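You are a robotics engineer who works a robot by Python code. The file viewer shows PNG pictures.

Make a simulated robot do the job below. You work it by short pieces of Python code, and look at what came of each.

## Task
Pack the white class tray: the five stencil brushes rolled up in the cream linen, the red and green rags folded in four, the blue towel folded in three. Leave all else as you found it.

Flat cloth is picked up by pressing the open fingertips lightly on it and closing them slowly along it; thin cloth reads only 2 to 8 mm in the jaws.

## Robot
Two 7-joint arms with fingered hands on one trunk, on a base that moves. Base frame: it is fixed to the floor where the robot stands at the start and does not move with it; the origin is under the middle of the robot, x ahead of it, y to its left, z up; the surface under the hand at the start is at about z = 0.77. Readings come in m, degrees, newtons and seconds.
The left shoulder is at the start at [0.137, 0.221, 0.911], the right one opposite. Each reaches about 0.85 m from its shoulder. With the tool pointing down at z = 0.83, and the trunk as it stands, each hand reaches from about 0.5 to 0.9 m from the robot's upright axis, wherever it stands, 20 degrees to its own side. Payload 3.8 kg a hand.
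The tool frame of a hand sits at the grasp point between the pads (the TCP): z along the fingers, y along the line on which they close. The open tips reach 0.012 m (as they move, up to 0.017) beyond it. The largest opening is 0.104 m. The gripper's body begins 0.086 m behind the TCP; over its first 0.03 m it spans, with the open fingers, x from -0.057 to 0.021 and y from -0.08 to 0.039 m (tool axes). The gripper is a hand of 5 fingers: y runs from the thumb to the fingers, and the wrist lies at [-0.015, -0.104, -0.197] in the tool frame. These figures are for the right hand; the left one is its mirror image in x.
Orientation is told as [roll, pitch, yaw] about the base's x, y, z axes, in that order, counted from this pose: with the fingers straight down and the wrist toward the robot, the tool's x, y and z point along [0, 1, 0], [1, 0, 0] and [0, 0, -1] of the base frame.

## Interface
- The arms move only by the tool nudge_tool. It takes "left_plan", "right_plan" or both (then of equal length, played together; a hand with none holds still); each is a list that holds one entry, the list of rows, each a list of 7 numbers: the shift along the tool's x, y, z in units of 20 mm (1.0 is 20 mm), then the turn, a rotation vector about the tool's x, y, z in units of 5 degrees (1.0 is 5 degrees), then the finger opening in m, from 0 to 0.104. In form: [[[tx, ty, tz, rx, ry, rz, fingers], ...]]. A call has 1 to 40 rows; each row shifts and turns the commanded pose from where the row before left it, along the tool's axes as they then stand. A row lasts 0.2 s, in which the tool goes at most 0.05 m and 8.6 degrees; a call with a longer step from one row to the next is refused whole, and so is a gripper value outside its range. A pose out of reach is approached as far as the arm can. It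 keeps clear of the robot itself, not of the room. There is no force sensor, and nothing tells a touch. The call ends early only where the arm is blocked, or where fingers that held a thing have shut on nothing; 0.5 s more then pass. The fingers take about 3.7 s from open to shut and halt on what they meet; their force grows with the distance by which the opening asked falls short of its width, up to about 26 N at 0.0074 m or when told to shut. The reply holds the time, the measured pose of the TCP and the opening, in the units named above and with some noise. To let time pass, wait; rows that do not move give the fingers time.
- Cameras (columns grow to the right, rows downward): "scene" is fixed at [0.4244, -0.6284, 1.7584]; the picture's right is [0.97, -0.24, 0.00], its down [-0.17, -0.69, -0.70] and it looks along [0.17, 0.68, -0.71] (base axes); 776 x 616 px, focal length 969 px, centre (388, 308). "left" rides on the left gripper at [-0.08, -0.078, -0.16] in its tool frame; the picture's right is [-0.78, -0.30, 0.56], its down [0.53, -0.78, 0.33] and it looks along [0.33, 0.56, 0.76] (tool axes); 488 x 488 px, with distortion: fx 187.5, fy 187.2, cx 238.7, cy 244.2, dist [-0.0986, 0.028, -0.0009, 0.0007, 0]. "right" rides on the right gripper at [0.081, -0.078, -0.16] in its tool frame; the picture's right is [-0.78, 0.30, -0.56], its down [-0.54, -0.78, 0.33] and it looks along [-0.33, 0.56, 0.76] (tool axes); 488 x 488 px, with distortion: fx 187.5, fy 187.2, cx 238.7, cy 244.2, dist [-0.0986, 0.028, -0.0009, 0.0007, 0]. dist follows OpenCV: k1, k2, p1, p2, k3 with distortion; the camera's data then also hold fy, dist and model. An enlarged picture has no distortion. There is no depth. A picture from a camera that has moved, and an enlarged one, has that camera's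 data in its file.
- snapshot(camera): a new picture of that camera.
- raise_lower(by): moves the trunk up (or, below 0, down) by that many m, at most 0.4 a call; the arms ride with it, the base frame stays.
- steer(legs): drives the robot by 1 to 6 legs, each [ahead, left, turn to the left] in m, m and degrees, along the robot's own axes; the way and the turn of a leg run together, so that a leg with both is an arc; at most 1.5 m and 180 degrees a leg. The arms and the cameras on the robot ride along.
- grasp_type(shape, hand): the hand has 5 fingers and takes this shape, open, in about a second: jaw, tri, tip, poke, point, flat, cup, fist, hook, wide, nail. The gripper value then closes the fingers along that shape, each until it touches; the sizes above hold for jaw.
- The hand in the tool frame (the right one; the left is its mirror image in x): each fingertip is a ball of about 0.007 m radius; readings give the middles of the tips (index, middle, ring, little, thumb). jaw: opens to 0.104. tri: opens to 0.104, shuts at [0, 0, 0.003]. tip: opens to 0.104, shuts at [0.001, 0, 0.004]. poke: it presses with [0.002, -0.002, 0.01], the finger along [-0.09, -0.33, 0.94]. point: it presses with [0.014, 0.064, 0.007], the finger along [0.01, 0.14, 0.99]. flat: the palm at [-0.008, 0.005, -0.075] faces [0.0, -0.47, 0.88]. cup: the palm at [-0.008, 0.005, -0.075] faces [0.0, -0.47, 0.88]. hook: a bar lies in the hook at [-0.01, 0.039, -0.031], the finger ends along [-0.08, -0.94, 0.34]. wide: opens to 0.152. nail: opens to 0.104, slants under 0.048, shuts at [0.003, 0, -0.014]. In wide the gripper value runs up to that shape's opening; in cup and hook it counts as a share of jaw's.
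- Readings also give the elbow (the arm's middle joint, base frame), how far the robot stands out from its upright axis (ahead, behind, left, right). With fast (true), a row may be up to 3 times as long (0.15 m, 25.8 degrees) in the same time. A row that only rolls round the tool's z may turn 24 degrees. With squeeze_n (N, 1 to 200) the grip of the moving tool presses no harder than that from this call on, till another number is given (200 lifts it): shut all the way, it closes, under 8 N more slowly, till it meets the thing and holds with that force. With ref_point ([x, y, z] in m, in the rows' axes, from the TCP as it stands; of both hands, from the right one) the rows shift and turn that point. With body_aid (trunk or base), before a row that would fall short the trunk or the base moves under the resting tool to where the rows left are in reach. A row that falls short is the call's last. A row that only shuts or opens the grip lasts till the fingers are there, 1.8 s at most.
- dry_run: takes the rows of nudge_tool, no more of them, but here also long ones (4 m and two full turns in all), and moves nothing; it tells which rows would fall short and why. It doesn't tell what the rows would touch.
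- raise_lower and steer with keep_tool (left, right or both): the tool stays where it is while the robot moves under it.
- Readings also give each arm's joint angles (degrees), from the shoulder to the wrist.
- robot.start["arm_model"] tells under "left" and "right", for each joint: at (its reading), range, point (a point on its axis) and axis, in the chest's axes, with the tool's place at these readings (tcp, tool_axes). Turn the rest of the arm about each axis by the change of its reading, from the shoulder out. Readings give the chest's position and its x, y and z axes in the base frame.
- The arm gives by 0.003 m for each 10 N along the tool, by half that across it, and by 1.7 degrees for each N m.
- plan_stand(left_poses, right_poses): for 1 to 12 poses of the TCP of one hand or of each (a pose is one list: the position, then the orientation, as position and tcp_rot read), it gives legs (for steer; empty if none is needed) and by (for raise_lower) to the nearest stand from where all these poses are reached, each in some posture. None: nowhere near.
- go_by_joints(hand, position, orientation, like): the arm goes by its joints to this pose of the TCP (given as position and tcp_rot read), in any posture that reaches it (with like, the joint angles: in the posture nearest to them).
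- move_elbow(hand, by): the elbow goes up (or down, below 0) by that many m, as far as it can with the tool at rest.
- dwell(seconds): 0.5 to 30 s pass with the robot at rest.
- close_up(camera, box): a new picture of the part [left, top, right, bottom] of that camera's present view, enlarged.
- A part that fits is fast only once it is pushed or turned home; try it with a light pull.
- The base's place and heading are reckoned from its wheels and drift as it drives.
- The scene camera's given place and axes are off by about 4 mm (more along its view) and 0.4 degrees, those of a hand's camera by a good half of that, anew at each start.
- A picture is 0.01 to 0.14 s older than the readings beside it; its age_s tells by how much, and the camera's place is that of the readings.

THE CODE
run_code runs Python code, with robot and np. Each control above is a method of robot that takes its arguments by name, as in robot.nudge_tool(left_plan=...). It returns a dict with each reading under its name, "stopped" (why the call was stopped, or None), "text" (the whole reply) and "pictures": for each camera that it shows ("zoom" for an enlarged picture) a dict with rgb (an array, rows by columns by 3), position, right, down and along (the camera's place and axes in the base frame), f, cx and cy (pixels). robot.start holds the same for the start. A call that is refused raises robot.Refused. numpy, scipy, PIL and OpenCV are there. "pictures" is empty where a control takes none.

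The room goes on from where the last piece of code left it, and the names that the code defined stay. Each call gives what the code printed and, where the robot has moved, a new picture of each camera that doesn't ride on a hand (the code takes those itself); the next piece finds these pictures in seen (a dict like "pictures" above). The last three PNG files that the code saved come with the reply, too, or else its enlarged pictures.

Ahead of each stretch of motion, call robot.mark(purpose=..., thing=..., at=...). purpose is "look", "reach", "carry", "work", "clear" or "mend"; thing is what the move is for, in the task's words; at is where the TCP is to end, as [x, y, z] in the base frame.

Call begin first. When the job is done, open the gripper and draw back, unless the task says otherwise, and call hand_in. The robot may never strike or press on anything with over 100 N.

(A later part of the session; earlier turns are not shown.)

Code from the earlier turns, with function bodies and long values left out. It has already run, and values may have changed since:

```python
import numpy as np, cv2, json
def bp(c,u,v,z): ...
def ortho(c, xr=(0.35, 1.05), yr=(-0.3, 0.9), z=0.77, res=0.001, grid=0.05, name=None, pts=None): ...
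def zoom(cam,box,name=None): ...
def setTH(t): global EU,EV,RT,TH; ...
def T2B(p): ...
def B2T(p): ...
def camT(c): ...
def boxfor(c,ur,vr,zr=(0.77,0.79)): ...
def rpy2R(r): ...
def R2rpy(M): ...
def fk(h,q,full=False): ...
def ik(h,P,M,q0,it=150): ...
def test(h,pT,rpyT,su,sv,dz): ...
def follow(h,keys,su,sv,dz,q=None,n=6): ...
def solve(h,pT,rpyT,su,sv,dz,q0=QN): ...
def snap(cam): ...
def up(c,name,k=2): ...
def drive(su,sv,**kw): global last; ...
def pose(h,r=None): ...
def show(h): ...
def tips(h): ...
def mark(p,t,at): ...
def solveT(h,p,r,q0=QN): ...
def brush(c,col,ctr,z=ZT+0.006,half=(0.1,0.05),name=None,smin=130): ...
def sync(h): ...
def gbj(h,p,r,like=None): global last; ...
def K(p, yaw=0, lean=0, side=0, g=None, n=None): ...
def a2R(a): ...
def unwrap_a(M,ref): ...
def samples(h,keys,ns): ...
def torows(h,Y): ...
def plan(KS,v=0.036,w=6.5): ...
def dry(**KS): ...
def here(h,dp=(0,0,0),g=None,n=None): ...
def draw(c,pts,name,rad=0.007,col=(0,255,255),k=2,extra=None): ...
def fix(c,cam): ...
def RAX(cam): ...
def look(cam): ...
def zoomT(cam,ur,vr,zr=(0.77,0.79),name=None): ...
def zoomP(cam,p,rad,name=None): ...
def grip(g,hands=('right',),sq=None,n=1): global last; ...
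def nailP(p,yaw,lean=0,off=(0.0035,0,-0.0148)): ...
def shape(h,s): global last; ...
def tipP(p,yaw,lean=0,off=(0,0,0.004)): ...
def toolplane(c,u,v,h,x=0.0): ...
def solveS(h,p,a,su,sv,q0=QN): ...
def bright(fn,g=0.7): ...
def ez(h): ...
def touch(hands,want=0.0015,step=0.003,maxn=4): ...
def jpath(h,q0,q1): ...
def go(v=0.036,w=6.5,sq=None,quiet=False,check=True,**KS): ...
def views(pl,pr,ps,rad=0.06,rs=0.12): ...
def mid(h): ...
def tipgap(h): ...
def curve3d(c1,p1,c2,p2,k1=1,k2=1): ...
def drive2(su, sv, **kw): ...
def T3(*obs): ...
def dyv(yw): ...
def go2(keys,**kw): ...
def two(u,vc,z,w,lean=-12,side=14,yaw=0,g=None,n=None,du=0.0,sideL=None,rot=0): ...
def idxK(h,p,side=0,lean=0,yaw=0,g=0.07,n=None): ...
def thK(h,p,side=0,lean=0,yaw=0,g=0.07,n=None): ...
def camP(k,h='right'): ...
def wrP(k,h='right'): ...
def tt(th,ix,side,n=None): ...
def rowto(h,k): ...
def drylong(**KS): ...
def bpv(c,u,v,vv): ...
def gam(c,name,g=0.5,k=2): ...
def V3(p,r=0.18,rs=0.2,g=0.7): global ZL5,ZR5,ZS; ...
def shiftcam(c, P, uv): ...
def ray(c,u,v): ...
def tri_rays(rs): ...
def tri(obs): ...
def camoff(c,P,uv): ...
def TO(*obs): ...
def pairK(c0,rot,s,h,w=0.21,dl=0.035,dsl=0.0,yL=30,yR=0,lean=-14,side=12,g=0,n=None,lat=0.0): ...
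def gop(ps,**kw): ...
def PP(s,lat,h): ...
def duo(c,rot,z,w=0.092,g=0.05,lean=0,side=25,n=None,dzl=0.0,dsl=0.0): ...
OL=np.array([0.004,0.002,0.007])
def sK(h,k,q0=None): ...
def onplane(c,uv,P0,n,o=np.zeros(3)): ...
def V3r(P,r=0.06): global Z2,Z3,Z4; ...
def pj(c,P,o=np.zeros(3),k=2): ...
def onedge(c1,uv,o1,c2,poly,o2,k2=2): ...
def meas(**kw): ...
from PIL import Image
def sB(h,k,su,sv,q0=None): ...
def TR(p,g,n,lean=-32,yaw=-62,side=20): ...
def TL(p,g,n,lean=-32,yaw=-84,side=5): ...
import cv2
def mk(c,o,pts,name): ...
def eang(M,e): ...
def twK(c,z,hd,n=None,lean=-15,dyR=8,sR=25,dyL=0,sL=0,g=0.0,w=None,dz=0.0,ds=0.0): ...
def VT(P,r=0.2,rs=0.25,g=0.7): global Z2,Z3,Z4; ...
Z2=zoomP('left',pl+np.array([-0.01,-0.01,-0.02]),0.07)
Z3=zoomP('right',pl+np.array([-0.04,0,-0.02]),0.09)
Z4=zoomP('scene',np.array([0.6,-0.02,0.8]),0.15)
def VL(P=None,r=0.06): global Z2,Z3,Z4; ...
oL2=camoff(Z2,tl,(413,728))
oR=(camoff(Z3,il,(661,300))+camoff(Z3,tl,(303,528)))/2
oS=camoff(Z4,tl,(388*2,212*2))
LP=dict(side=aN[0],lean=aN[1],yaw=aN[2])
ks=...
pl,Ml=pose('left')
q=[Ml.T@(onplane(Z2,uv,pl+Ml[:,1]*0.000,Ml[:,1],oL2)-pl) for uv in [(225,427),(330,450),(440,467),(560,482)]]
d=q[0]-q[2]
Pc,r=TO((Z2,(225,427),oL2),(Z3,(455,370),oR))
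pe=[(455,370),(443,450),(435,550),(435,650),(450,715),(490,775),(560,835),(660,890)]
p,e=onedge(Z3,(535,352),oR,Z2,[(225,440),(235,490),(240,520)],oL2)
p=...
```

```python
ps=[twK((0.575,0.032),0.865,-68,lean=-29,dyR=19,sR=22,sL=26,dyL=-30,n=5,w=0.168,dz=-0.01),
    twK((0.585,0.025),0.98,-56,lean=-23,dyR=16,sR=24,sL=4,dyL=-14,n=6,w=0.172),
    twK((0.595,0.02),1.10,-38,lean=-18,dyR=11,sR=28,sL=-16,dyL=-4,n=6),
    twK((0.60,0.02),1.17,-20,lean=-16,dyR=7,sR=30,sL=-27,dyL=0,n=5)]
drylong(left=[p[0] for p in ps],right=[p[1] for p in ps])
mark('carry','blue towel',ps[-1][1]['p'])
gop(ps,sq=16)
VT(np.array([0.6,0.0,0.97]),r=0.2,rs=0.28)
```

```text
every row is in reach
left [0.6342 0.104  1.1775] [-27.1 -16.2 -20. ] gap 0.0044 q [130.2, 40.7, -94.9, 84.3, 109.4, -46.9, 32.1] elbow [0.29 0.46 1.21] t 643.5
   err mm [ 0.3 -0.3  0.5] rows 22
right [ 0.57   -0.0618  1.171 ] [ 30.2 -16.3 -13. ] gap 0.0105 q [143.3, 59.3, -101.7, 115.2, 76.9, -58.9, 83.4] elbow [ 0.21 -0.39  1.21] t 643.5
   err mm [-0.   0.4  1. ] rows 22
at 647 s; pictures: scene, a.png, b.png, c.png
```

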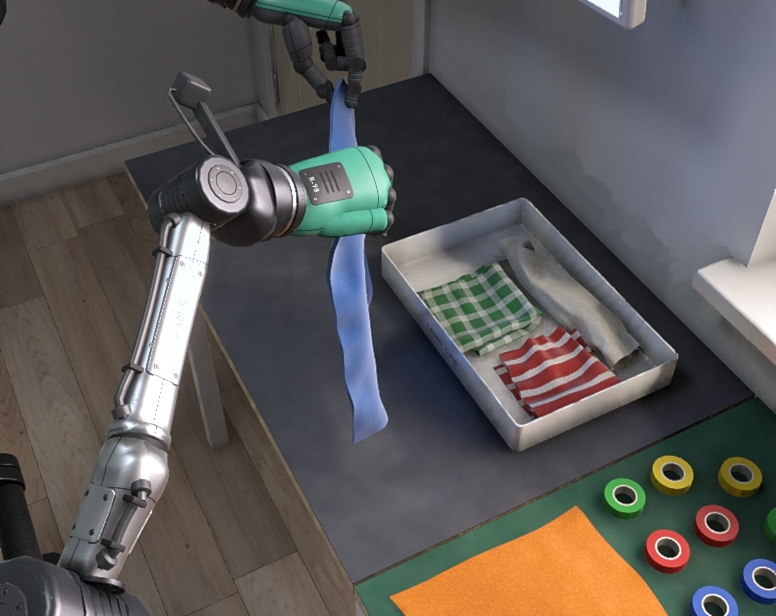

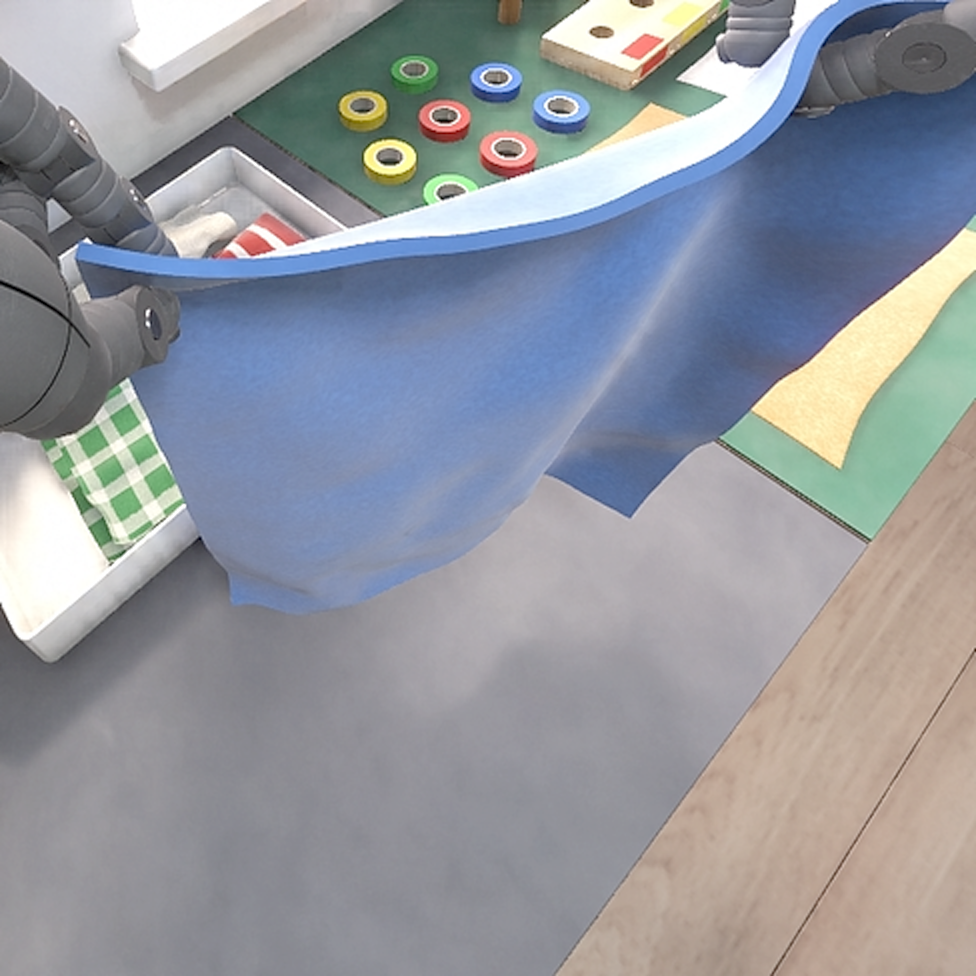

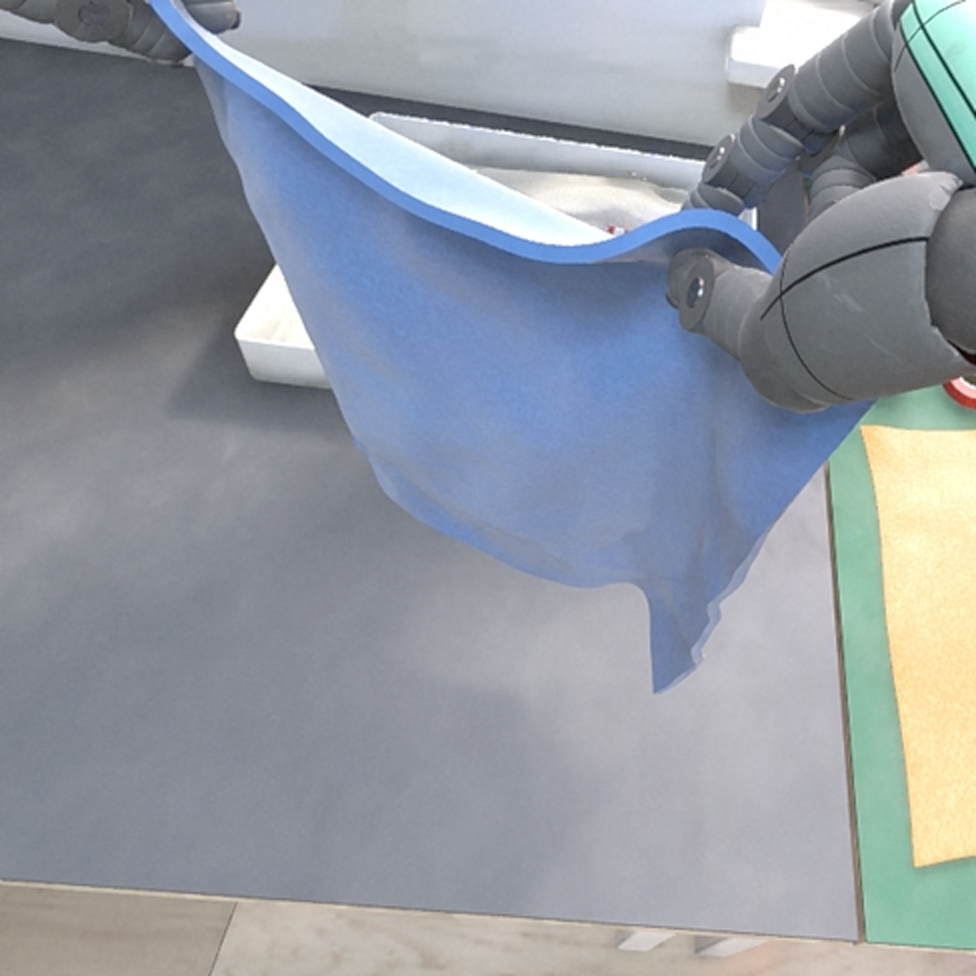

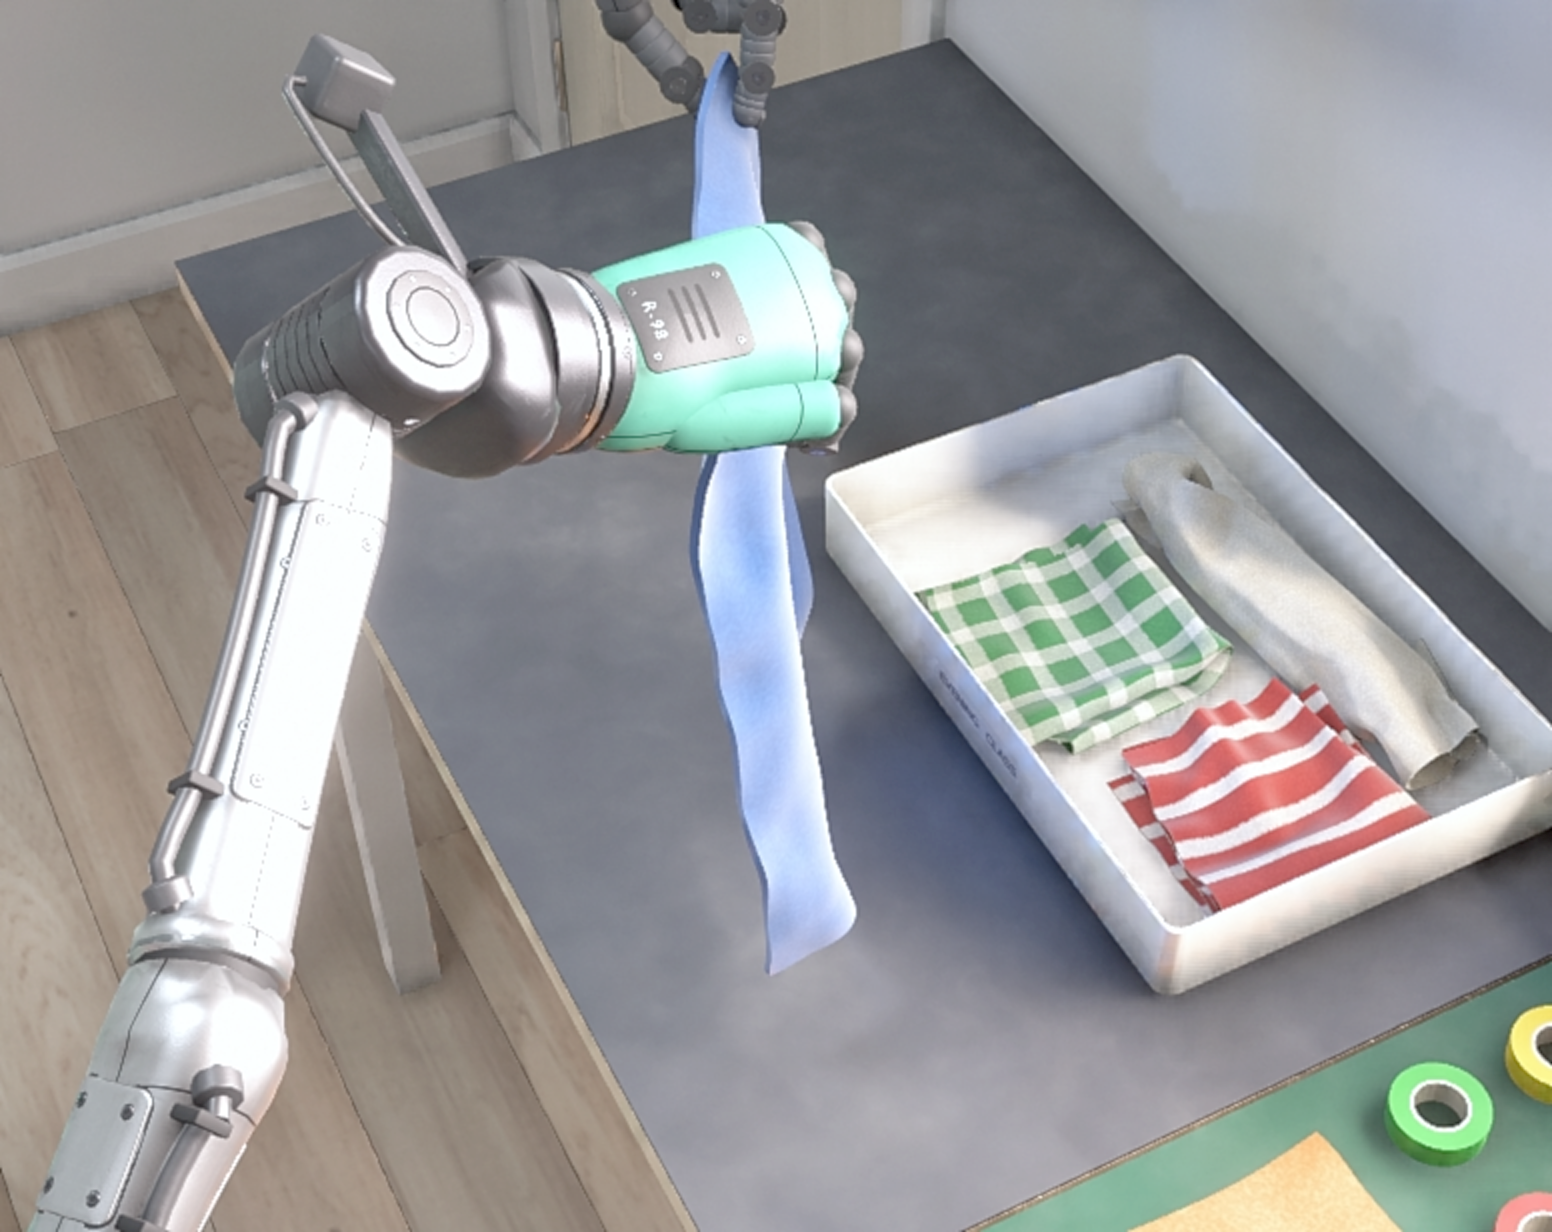

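```python
oR=np.zeros(3);oL2=-OL;oS=np.array([-0.001,0,-0.002])
print('BR',TO((Z2,(633,518),oL2),(Z3,(654,693),oR),(Z4,(771,974),oS)))
print('BL',TO((Z2,(232,603),oL2),(Z3,(357,445),oR)))
print('P',TO((Z2,(80,250),oL2),(Z4,(727,52),oS)))
pe=[(357,445),(380,490),(420,520),(480,550),(540,575),(590,588),(630,582),(648,598),(650,640),(654,693)]
for uv in [(300,614),(380,595),(450,560),(500,525),(547,475),(590,497)]: print('hem',uv,onedge(Z2,uv,oL2,Z3,pe,oR))
for uv in [(855,915),(820,950)]: print('hemS',uv,onedge(Z4,uv,oS,Z3,pe,oR))
Lf=look('left');gam(Lf,'a.png',0.7,2);Rf=look('right');gam(Rf,'b.png',0.7,2)
```

```text
BR (array([ 0.5513, -0.0906,  0.8398]), array([0.0042, 0.0024, 0.0032]))
BL (array([0.6643, 0.1077, 0.8289]), array([0.0006, 0.0006]))
P (array([0.6354, 0.115 , 1.1875]), array([0.0015, 0.0015]))
hem (300, 614) (array([0.6381, 0.0798, 0.8226]), np.float64(0.0))
hem (380, 595) (array([0.6064, 0.0484, 0.8727]), np.float64(5.6))
hem (450, 560) (array([0.5857, 0.0242, 0.9243]), np.float64(0.0))
hem (500, 525) (array([ 0.5952, -0.0348,  0.8462]), np.float64(0.0))
hem (547, 475) (array([ 0.5923, -0.0681,  0.866 ]), np.float64(0.5))
hem (590, 497) (array([ 0.5574, -0.0227,  0.9731]), np.float64(0.0))
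hemS (855, 915) (array([ 0.4362, -0.3863,  1.284 ]), np.float64(5842.8))
hemS (820, 950) (array([ 0.4256, -0.3884,  1.2788]), np.float64(6598.6))
at 647 s; pictures: a.png, b.png
```

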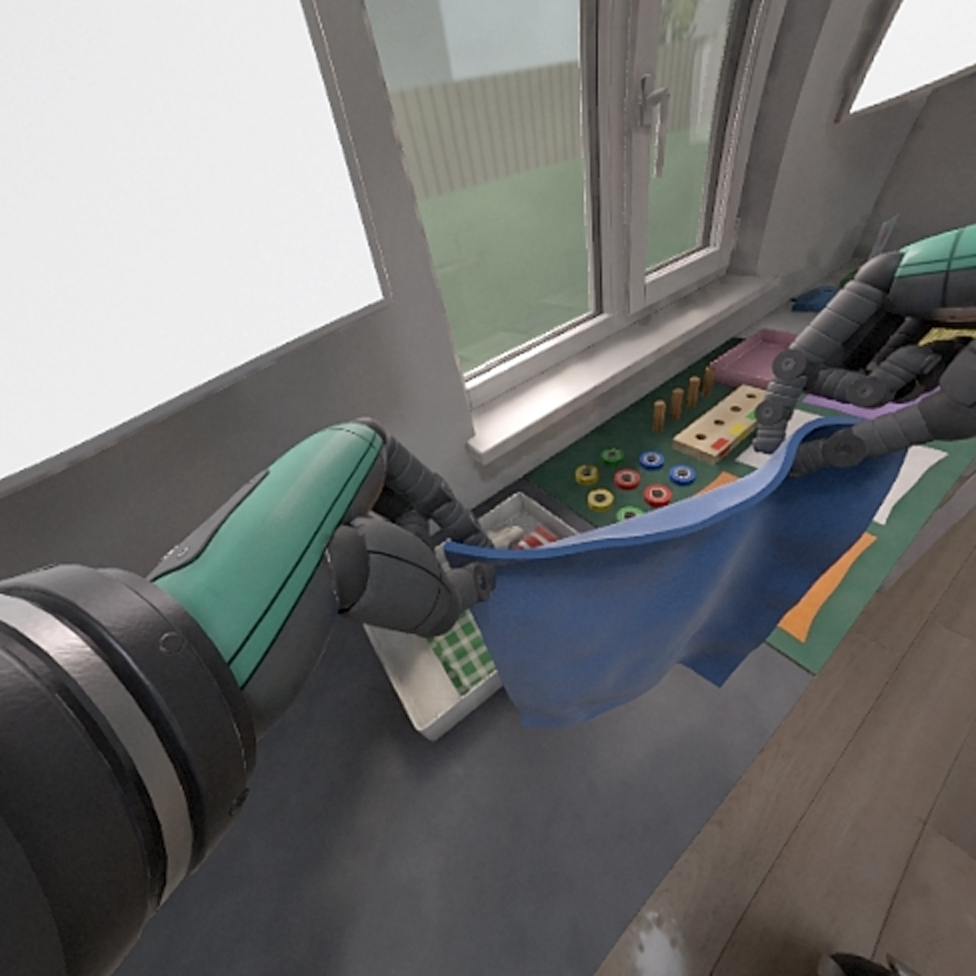

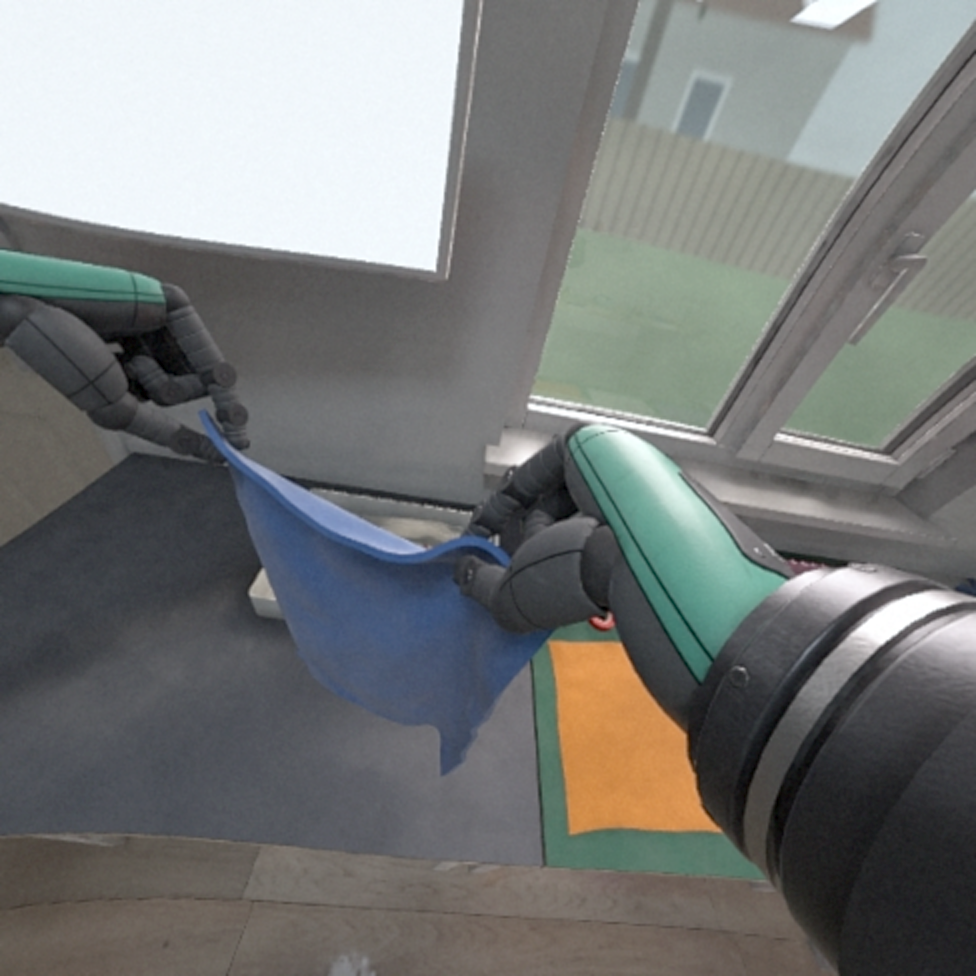

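```python
from scipy.optimize import minimize
import time
class Strip:
    def __init__(s,L=0.34,N=51,Lg=0.02,mu=0.8,zf=0.7875,th=0.005):
        s.N=N;s.ds=L/N;s.B=Lg**3;s.mu=mu;s.zf=zf;s.th=th;s.t=np.zeros(N);s.kc=12.0;s.X=None
        s.m=np.full(N,s.ds);s.m[-1]/=2
    def pos(s,t,p): return p+np.cumsum(np.c_[np.sin(t),-np.cos(t)]*s.ds,0)
    def cont(s,X):
        A=X[:-1];D=X[1:]-A;R=X[:,None]-A[None];w=np.clip((R*D).sum(2)/s.ds**2,0,1);V=R-w[...,None]*D;d=np.hypot(V[...,0],V[...,1])
        I,J=np.indices(d.shape);d[np.abs(I-J-0.5)<4]=1;j=d.argmin(1);i=np.nonzero(d[np.arange(s.N),j]<s.th+0.004)[0];j=j[i]
        return i,j,w[i,j],V[i,j]/d[i,j][:,None],d[i,j]
    def step(s,p,t0):
        p=np.array(p,float)
        if s.X is None:s.X=s.pos(s.t,p)
        X0=s.X;Xc=X0
        for it in range(2):
            i,j,w,n,d=s.cont(Xc)
            if it==0: i0=(i,j,w,n)
            else: i,j,w,n=i0 if len(i0[0]) and False else (i,j,w,n)
            fn=s.kc*np.maximum(0,s.th-d);ff=s.kc*np.maximum(0,s.zf-Xc[:,1]);tg=np.c_[n[:,1],-n[:,0]];w_=w[:,None];e=2e-4
            r0=X0[i]-X0[j]*(1-w_)-X0[j+1]*w_
            def f(t):
                X=s.pos(t,p);G=np.zeros_like(X);G[:,1]=s.m;E=(s.m*X[:,1]).sum()
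                pe=np.maximum(0,s.zf-X[:,1]);E+=0.5*s.kc*(pe**2).sum();G[:,1]-=s.kc*pe
                u=X[:,0]-X0[:,0];q=np.sqrt(u*u+e*e);E+=s.mu*(ff*q).sum();G[:,0]+=s.mu*ff*u/q
                dX=X-X0;E+=0.5*0.01*(dX**2).sum();G+=0.01*dX
                if len(i):
                    r=X[i]-X[j]*(1-w_)-X[j+1]*w_;pe=np.maximum(0,s.th-(r*n).sum(1));E+=0.5*s.kc*(pe**2).sum()
                    u=((r-r0)*tg).sum(1);q=np.sqrt(u*u+e*e);E+=s.mu*(fn*q).sum()
                    g=-s.kc*pe[:,None]*n+(s.mu*fn*u/q)[:,None]*tg
                    np.add.at(G,i,g);np.add.at(G,j,-g*(1-w_));np.add.at(G,j+1,-g*w_)
                dt=np.diff(np.r_[t0,t]);k=np.full(s.N,s.B/s.ds);k[0]*=0.3;E+=0.5*(k*dt*dt).sum();gt=k*dt;gt[:-1]-=(k*dt)[1:]
                C=np.cumsum(G[::-1],0)[::-1];gt+=s.ds*(C[:,0]*np.cos(t)+C[:,1]*np.sin(t))
                return E*1e3,gt*1e3
            s.t=minimize(f,s.t,jac=True,method='L-BFGS-B',options=dict(maxiter=250,maxcor=30,ftol=1e-13,gtol=1e-6)).x;Xc=s.pos(s.t,p)
        s.X=Xc;s.p=p
def runpath(keys,Lg=0.02,mu=0.8,st=0.003):
    s=Strip(Lg=Lg,mu=mu);out=[];keys=np.array(keys,float);s.step(keys[0,:2],0)
    for a,b in zip(keys[:-1],keys[1:]):
        n=int(np.ceil(np.linalg.norm((b-a)[:2])/st))
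        for q in range(1,n+1):
            c=a+(b-a)*q/n;s.step(c[:2],-np.radians(c[2]))
        out.append(np.vstack([s.p,s.X]))
    return out
def plotS(outs,name):
    im=np.full((900,700*len(outs),3),255,np.uint8)
    for m,out in enumerate(outs):
        cv=lambda P:np.c_[(P[:,0]-0.70)*2400+700*m,(1.14-P[:,1])*2400].astype(np.int32)
        for u in np.arange(0.72,0.99,0.02): cv2.polylines(im,[cv(np.array([[u,0.77],[u,1.14]]))],False,(225,225,225),1);cv2.putText(im,'%.2f'%u,tuple(int(x) for x in cv(np.array([[u-0.006,1.13]]))[0]),0,0.4,(0,0,0),1)
        cv2.polylines(im,[cv(np.array([[0.735,0.829],[0.735,0.77]]))],False,(0,0,0),3)
        for q,P in enumerate(out): cv2.polylines(im,[cv(P)],False,(int(255*q/len(out)),60,255-int(255*q/len(out))),4 if q==len(out)-1 else 1)
    Image.fromarray(im).save(name)
t_=time.time()
keysZ=[(0.772,1.13,-10),(0.80,1.112,-10),(0.85,1.07,-10),(0.885,1.015,-10),(0.86,0.985,-10),(0.80,0.945,-10),(0.765,0.895,-10),(0.785,0.868,0),(0.83,0.845,5),(0.86,0.828,10)]
o1=runpath(keysZ);plotS([o1],'a.png');print(time.time()-t_)
```

```text
1.7116672992706299
at 647 s; pictures: a.png
```

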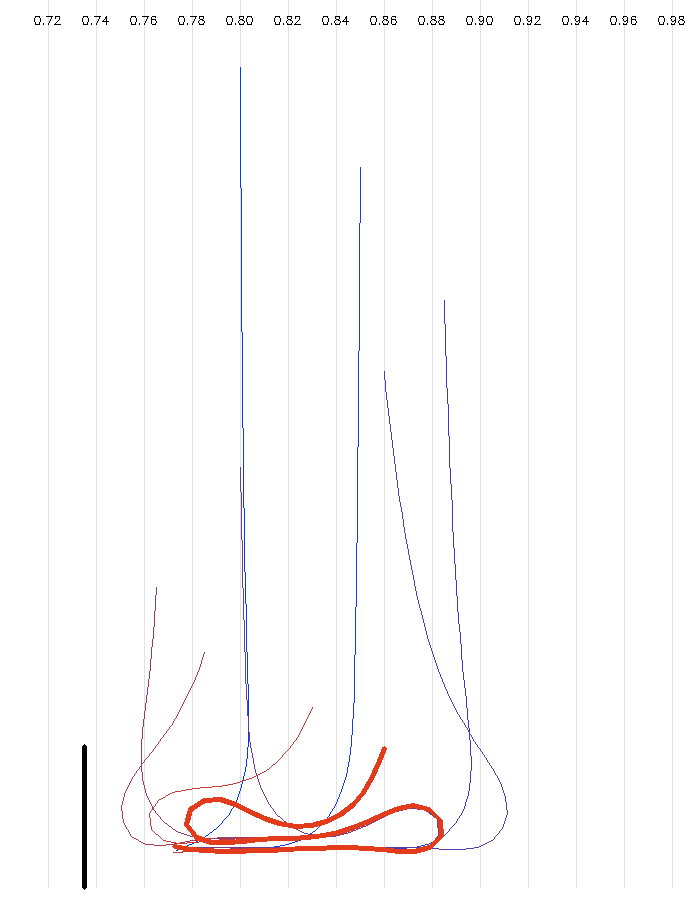

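```python
WT=0.179
HP=dict(dyR=28,sR=24,sL=-30,dyL=0)
ps=[twK((0.605,0.068),1.205,0,lean=-12,n=8,**HP)]
mark('carry','blue towel',ps[-1][1]['p'])
gop(ps,sq=16)
VT(np.array([0.6,0.04,0.98]),r=0.2,rs=0.28)
```

```text
left [0.6088 0.1592 1.2126] [-29.7 -12.1  -0.1] gap 0.0044 q [143.2, 47.4, -101.6, 93.9, 98.7, -54.5, 59.7] elbow [0.25 0.49 1.24] t 649.2
   err mm [-0.2 -0.3  0.6] rows 8
right [ 0.6042 -0.0201  1.2059] [ 24.3 -12.3  28. ] gap 0.0102 q [130.1, 43.3, -88.8, 78.4, 119.8, -61.3, 15.8] elbow [ 0.28 -0.33  1.21] t 649.2
   err mm [-0.8  1.4  0.9] rows 8
at 651 s; pictures: scene, a.png, b.png, c.png
```

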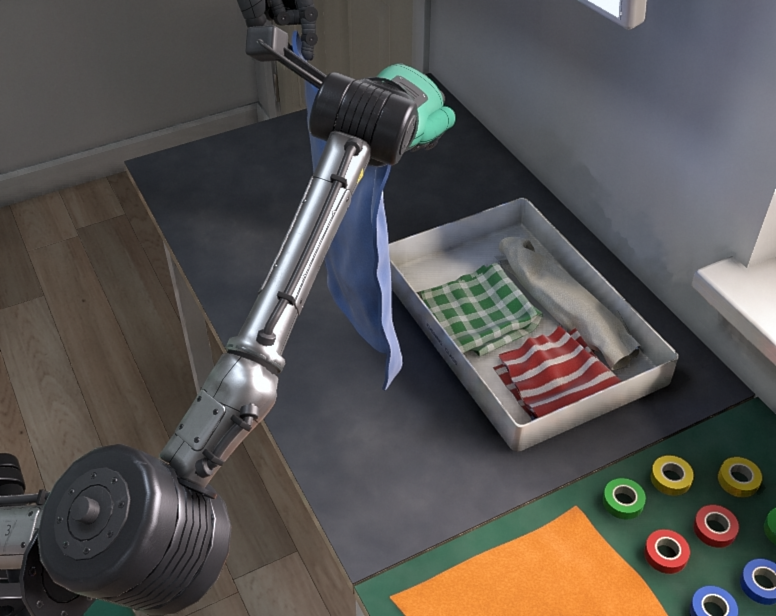

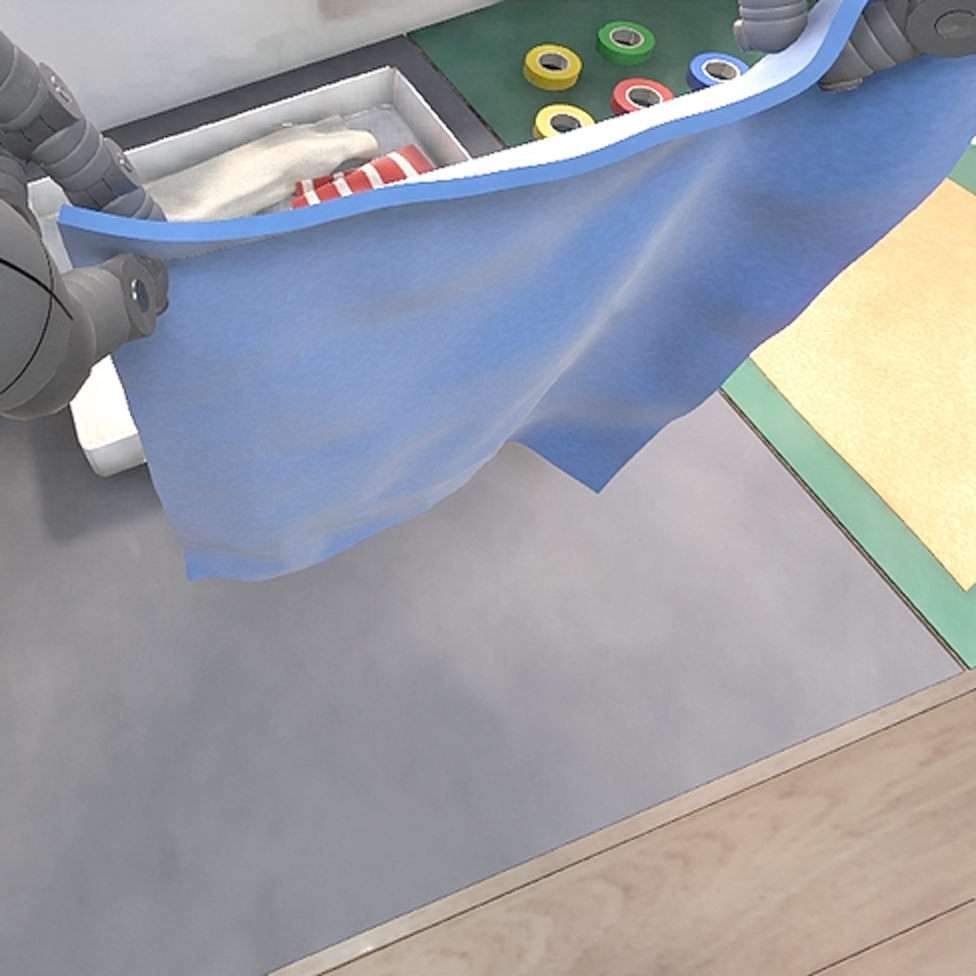

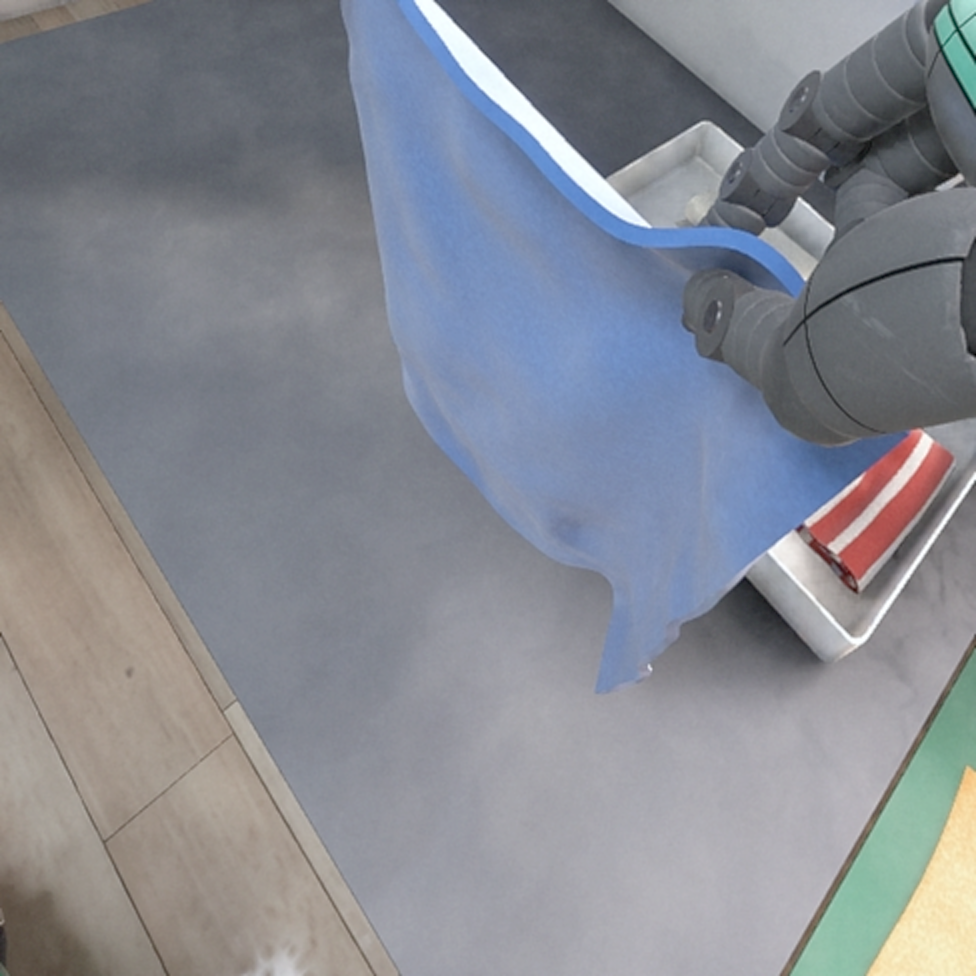

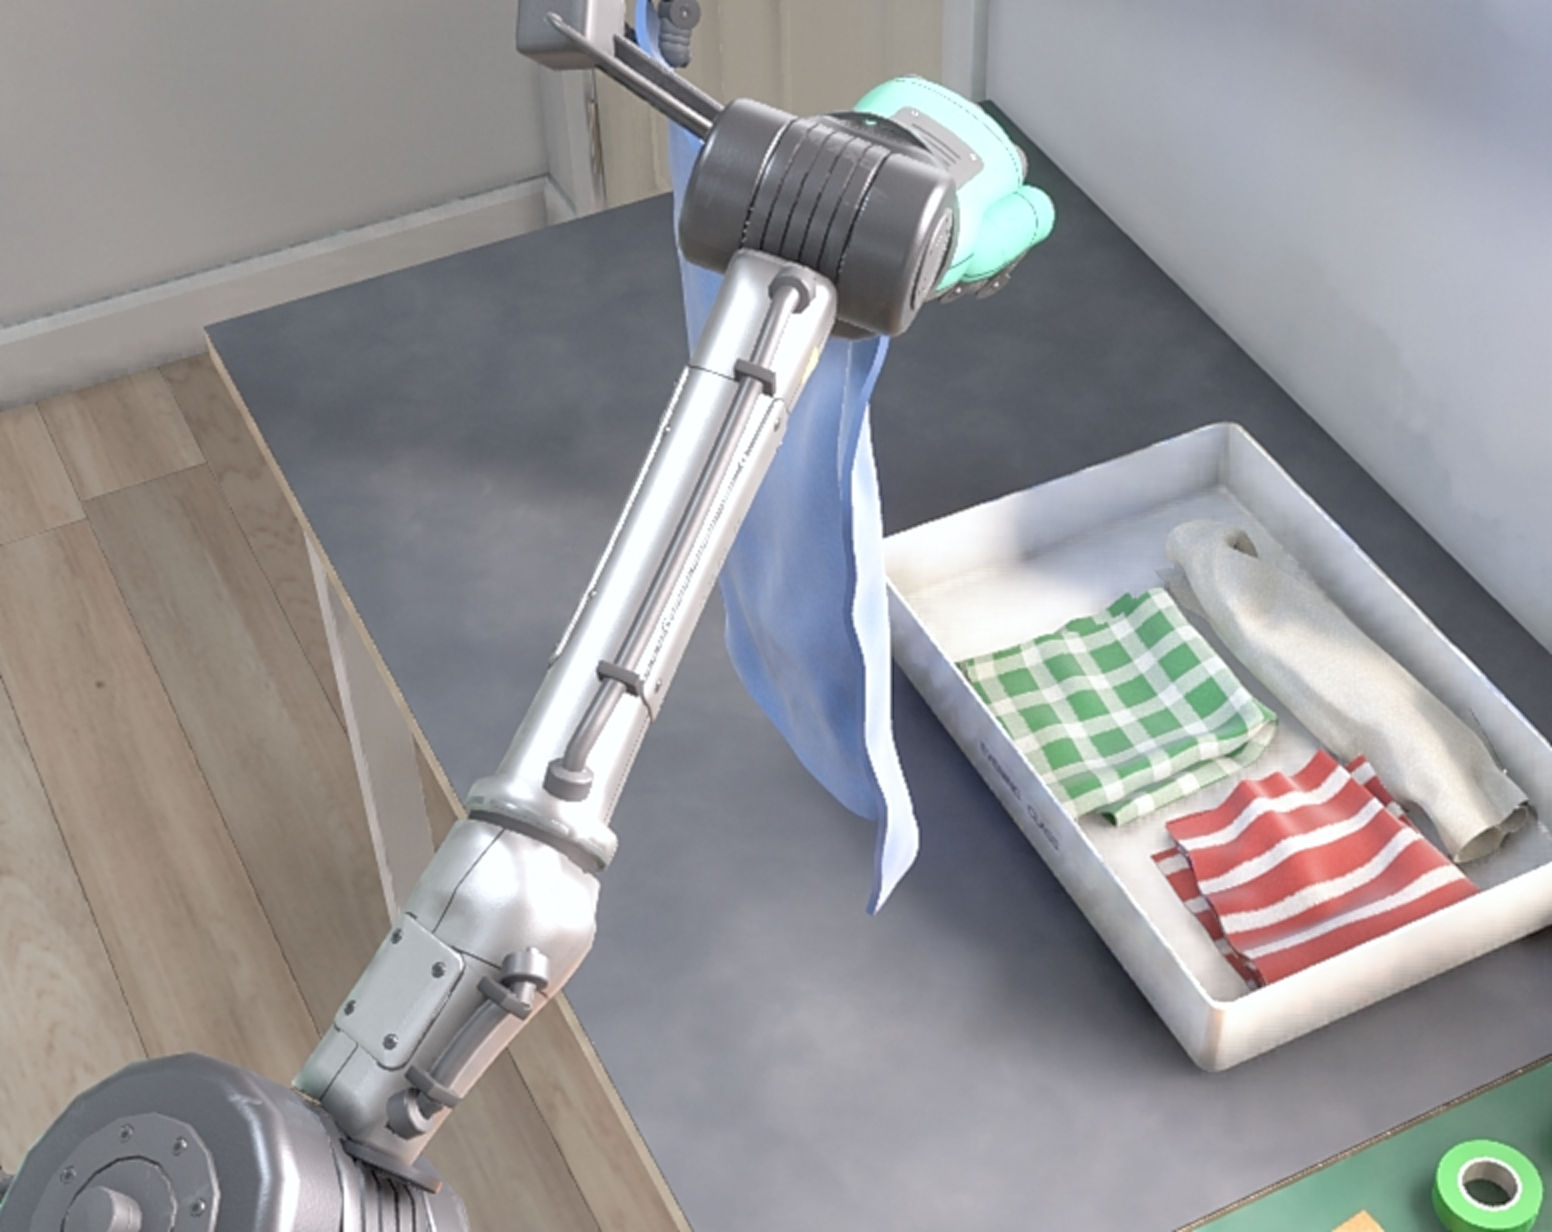

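```python
print('BR',TO((Z2,(598,492),oL2),(Z3,(597,693),oR),(Z4,(872,913),oS)))
print('BL',TO((Z2,(188,580),oL2),(Z3,(405,375),oR),(Z4,(725,640),oS)))
pS=[(725,640),(740,685),(775,735),(815,780),(850,808),(875,820),(905,835),(919,850),(900,880),(872,913)]
for uv in [(410,405),(440,445),(490,500),(530,545),(570,565),(605,578),(612,610),(604,655)]: print('hem',uv,onedge(Z3,uv,oR,Z4,pS,oS))
Zq=zoomP('left',pose('right')[0]+np.array([0,-0.02,-0.03]),0.07);gam(Zq,'a.png',0.6,2)
Zq2=zoomP('right',pose('right')[0]+np.array([0,-0.02,-0.03]),0.07);gam(Zq2,'b.png',0.6,2)
```

```text
BR (array([ 0.5956, -0.0518,  0.8664]), array([0.003 , 0.0019, 0.0045]))
BL (array([0.6287, 0.1751, 0.8313]), array([0.0043, 0.0065, 0.0027]))
hem (410, 405) (array([0.604 , 0.1286, 0.8842]), np.float64(9.8))
hem (440, 445) (array([0.6054, 0.1015, 0.8757]), np.float64(0.0))
hem (490, 500) (array([0.6098, 0.0603, 0.8685]), np.float64(0.0))
hem (530, 545) (array([0.6096, 0.025 , 0.8777]), np.float64(0.0))
hem (570, 565) (array([0.6204, 0.0037, 0.8715]), np.float64(0.1))
hem (605, 578) (array([ 0.6298, -0.0143,  0.8723]), np.float64(0.1))
hem (612, 610) (array([ 0.6156, -0.0305,  0.8995]), np.float64(0.1))
hem (604, 655) (array([ 0.6102, -0.0399,  0.8538]), np.float64(0.0))
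at 651 s; pictures: a.png, b.png
```

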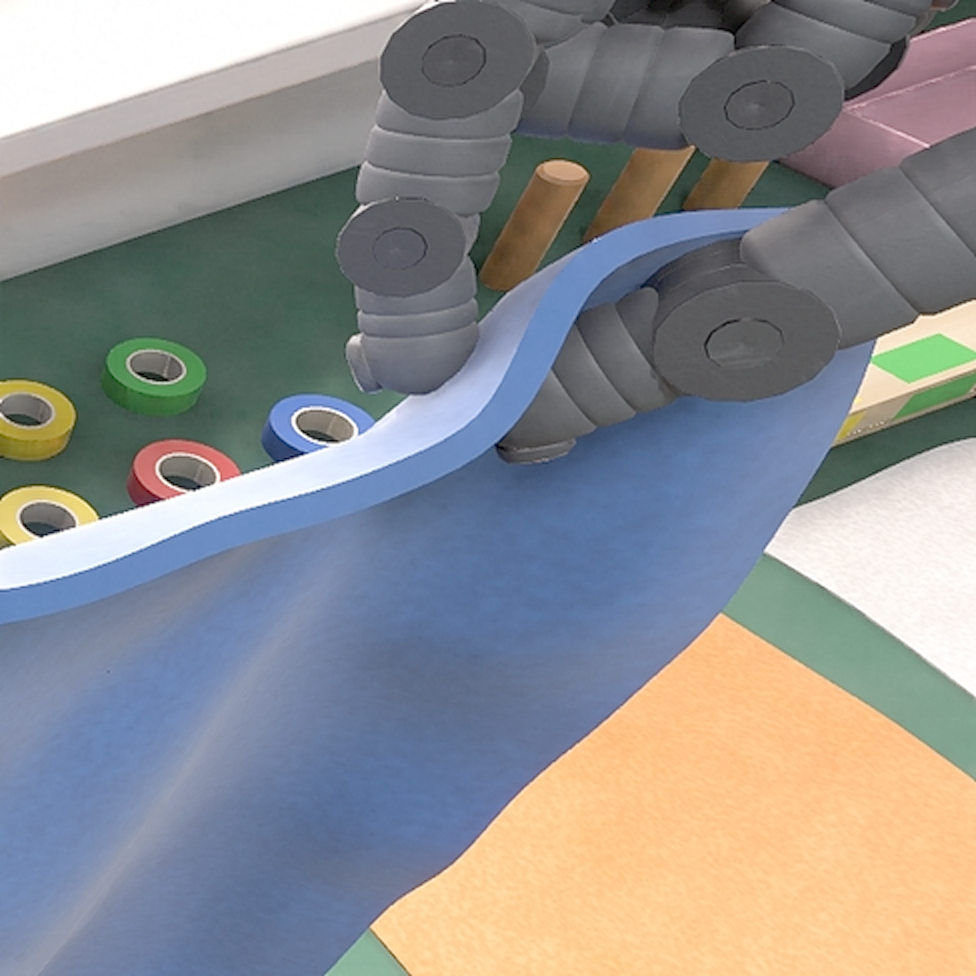

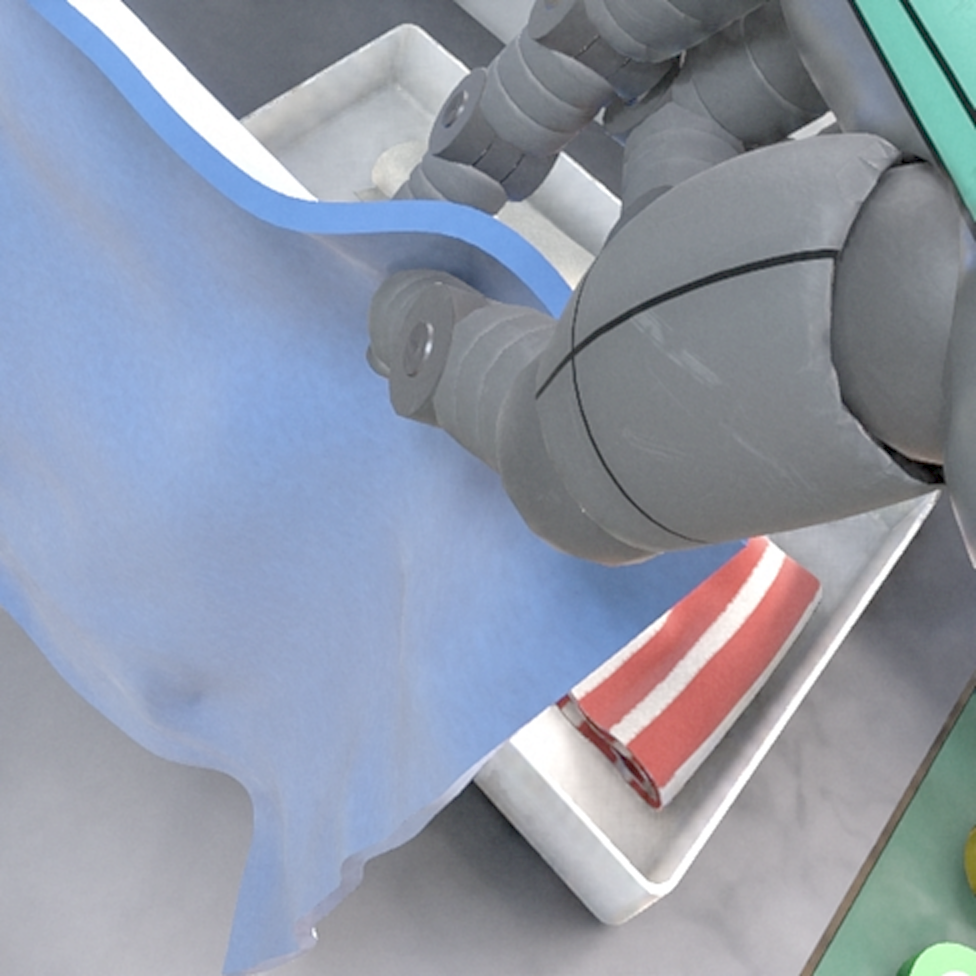

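```python
mark('carry','blue towel',[0.772,-0.058,1.205])
drive2(0.18,0.035)
show('left');show('right')
VT(np.array([0.79,0.02,0.86]),r=0.2,rs=0.22)
```

```text
drive None [0.175 0.033 0.   ] 12.9
left [0.7729 0.1212 1.2118] [-30.1 -11.9   0.1] gap 0.0044 q [143.0, 47.6, -101.5, 94.0, 98.8, -54.3, 59.8] elbow [0.41 0.45 1.24] t 653.4
right [ 0.7684 -0.0585  1.2048] [ 24.  -11.9  28. ] gap 0.0102 q [130.3, 43.2, -88.9, 78.4, 119.6, -61.7, 15.9] elbow [ 0.44 -0.37  1.21] t 653.4
at 657 s; pictures: scene, a.png, b.png, c.png
```

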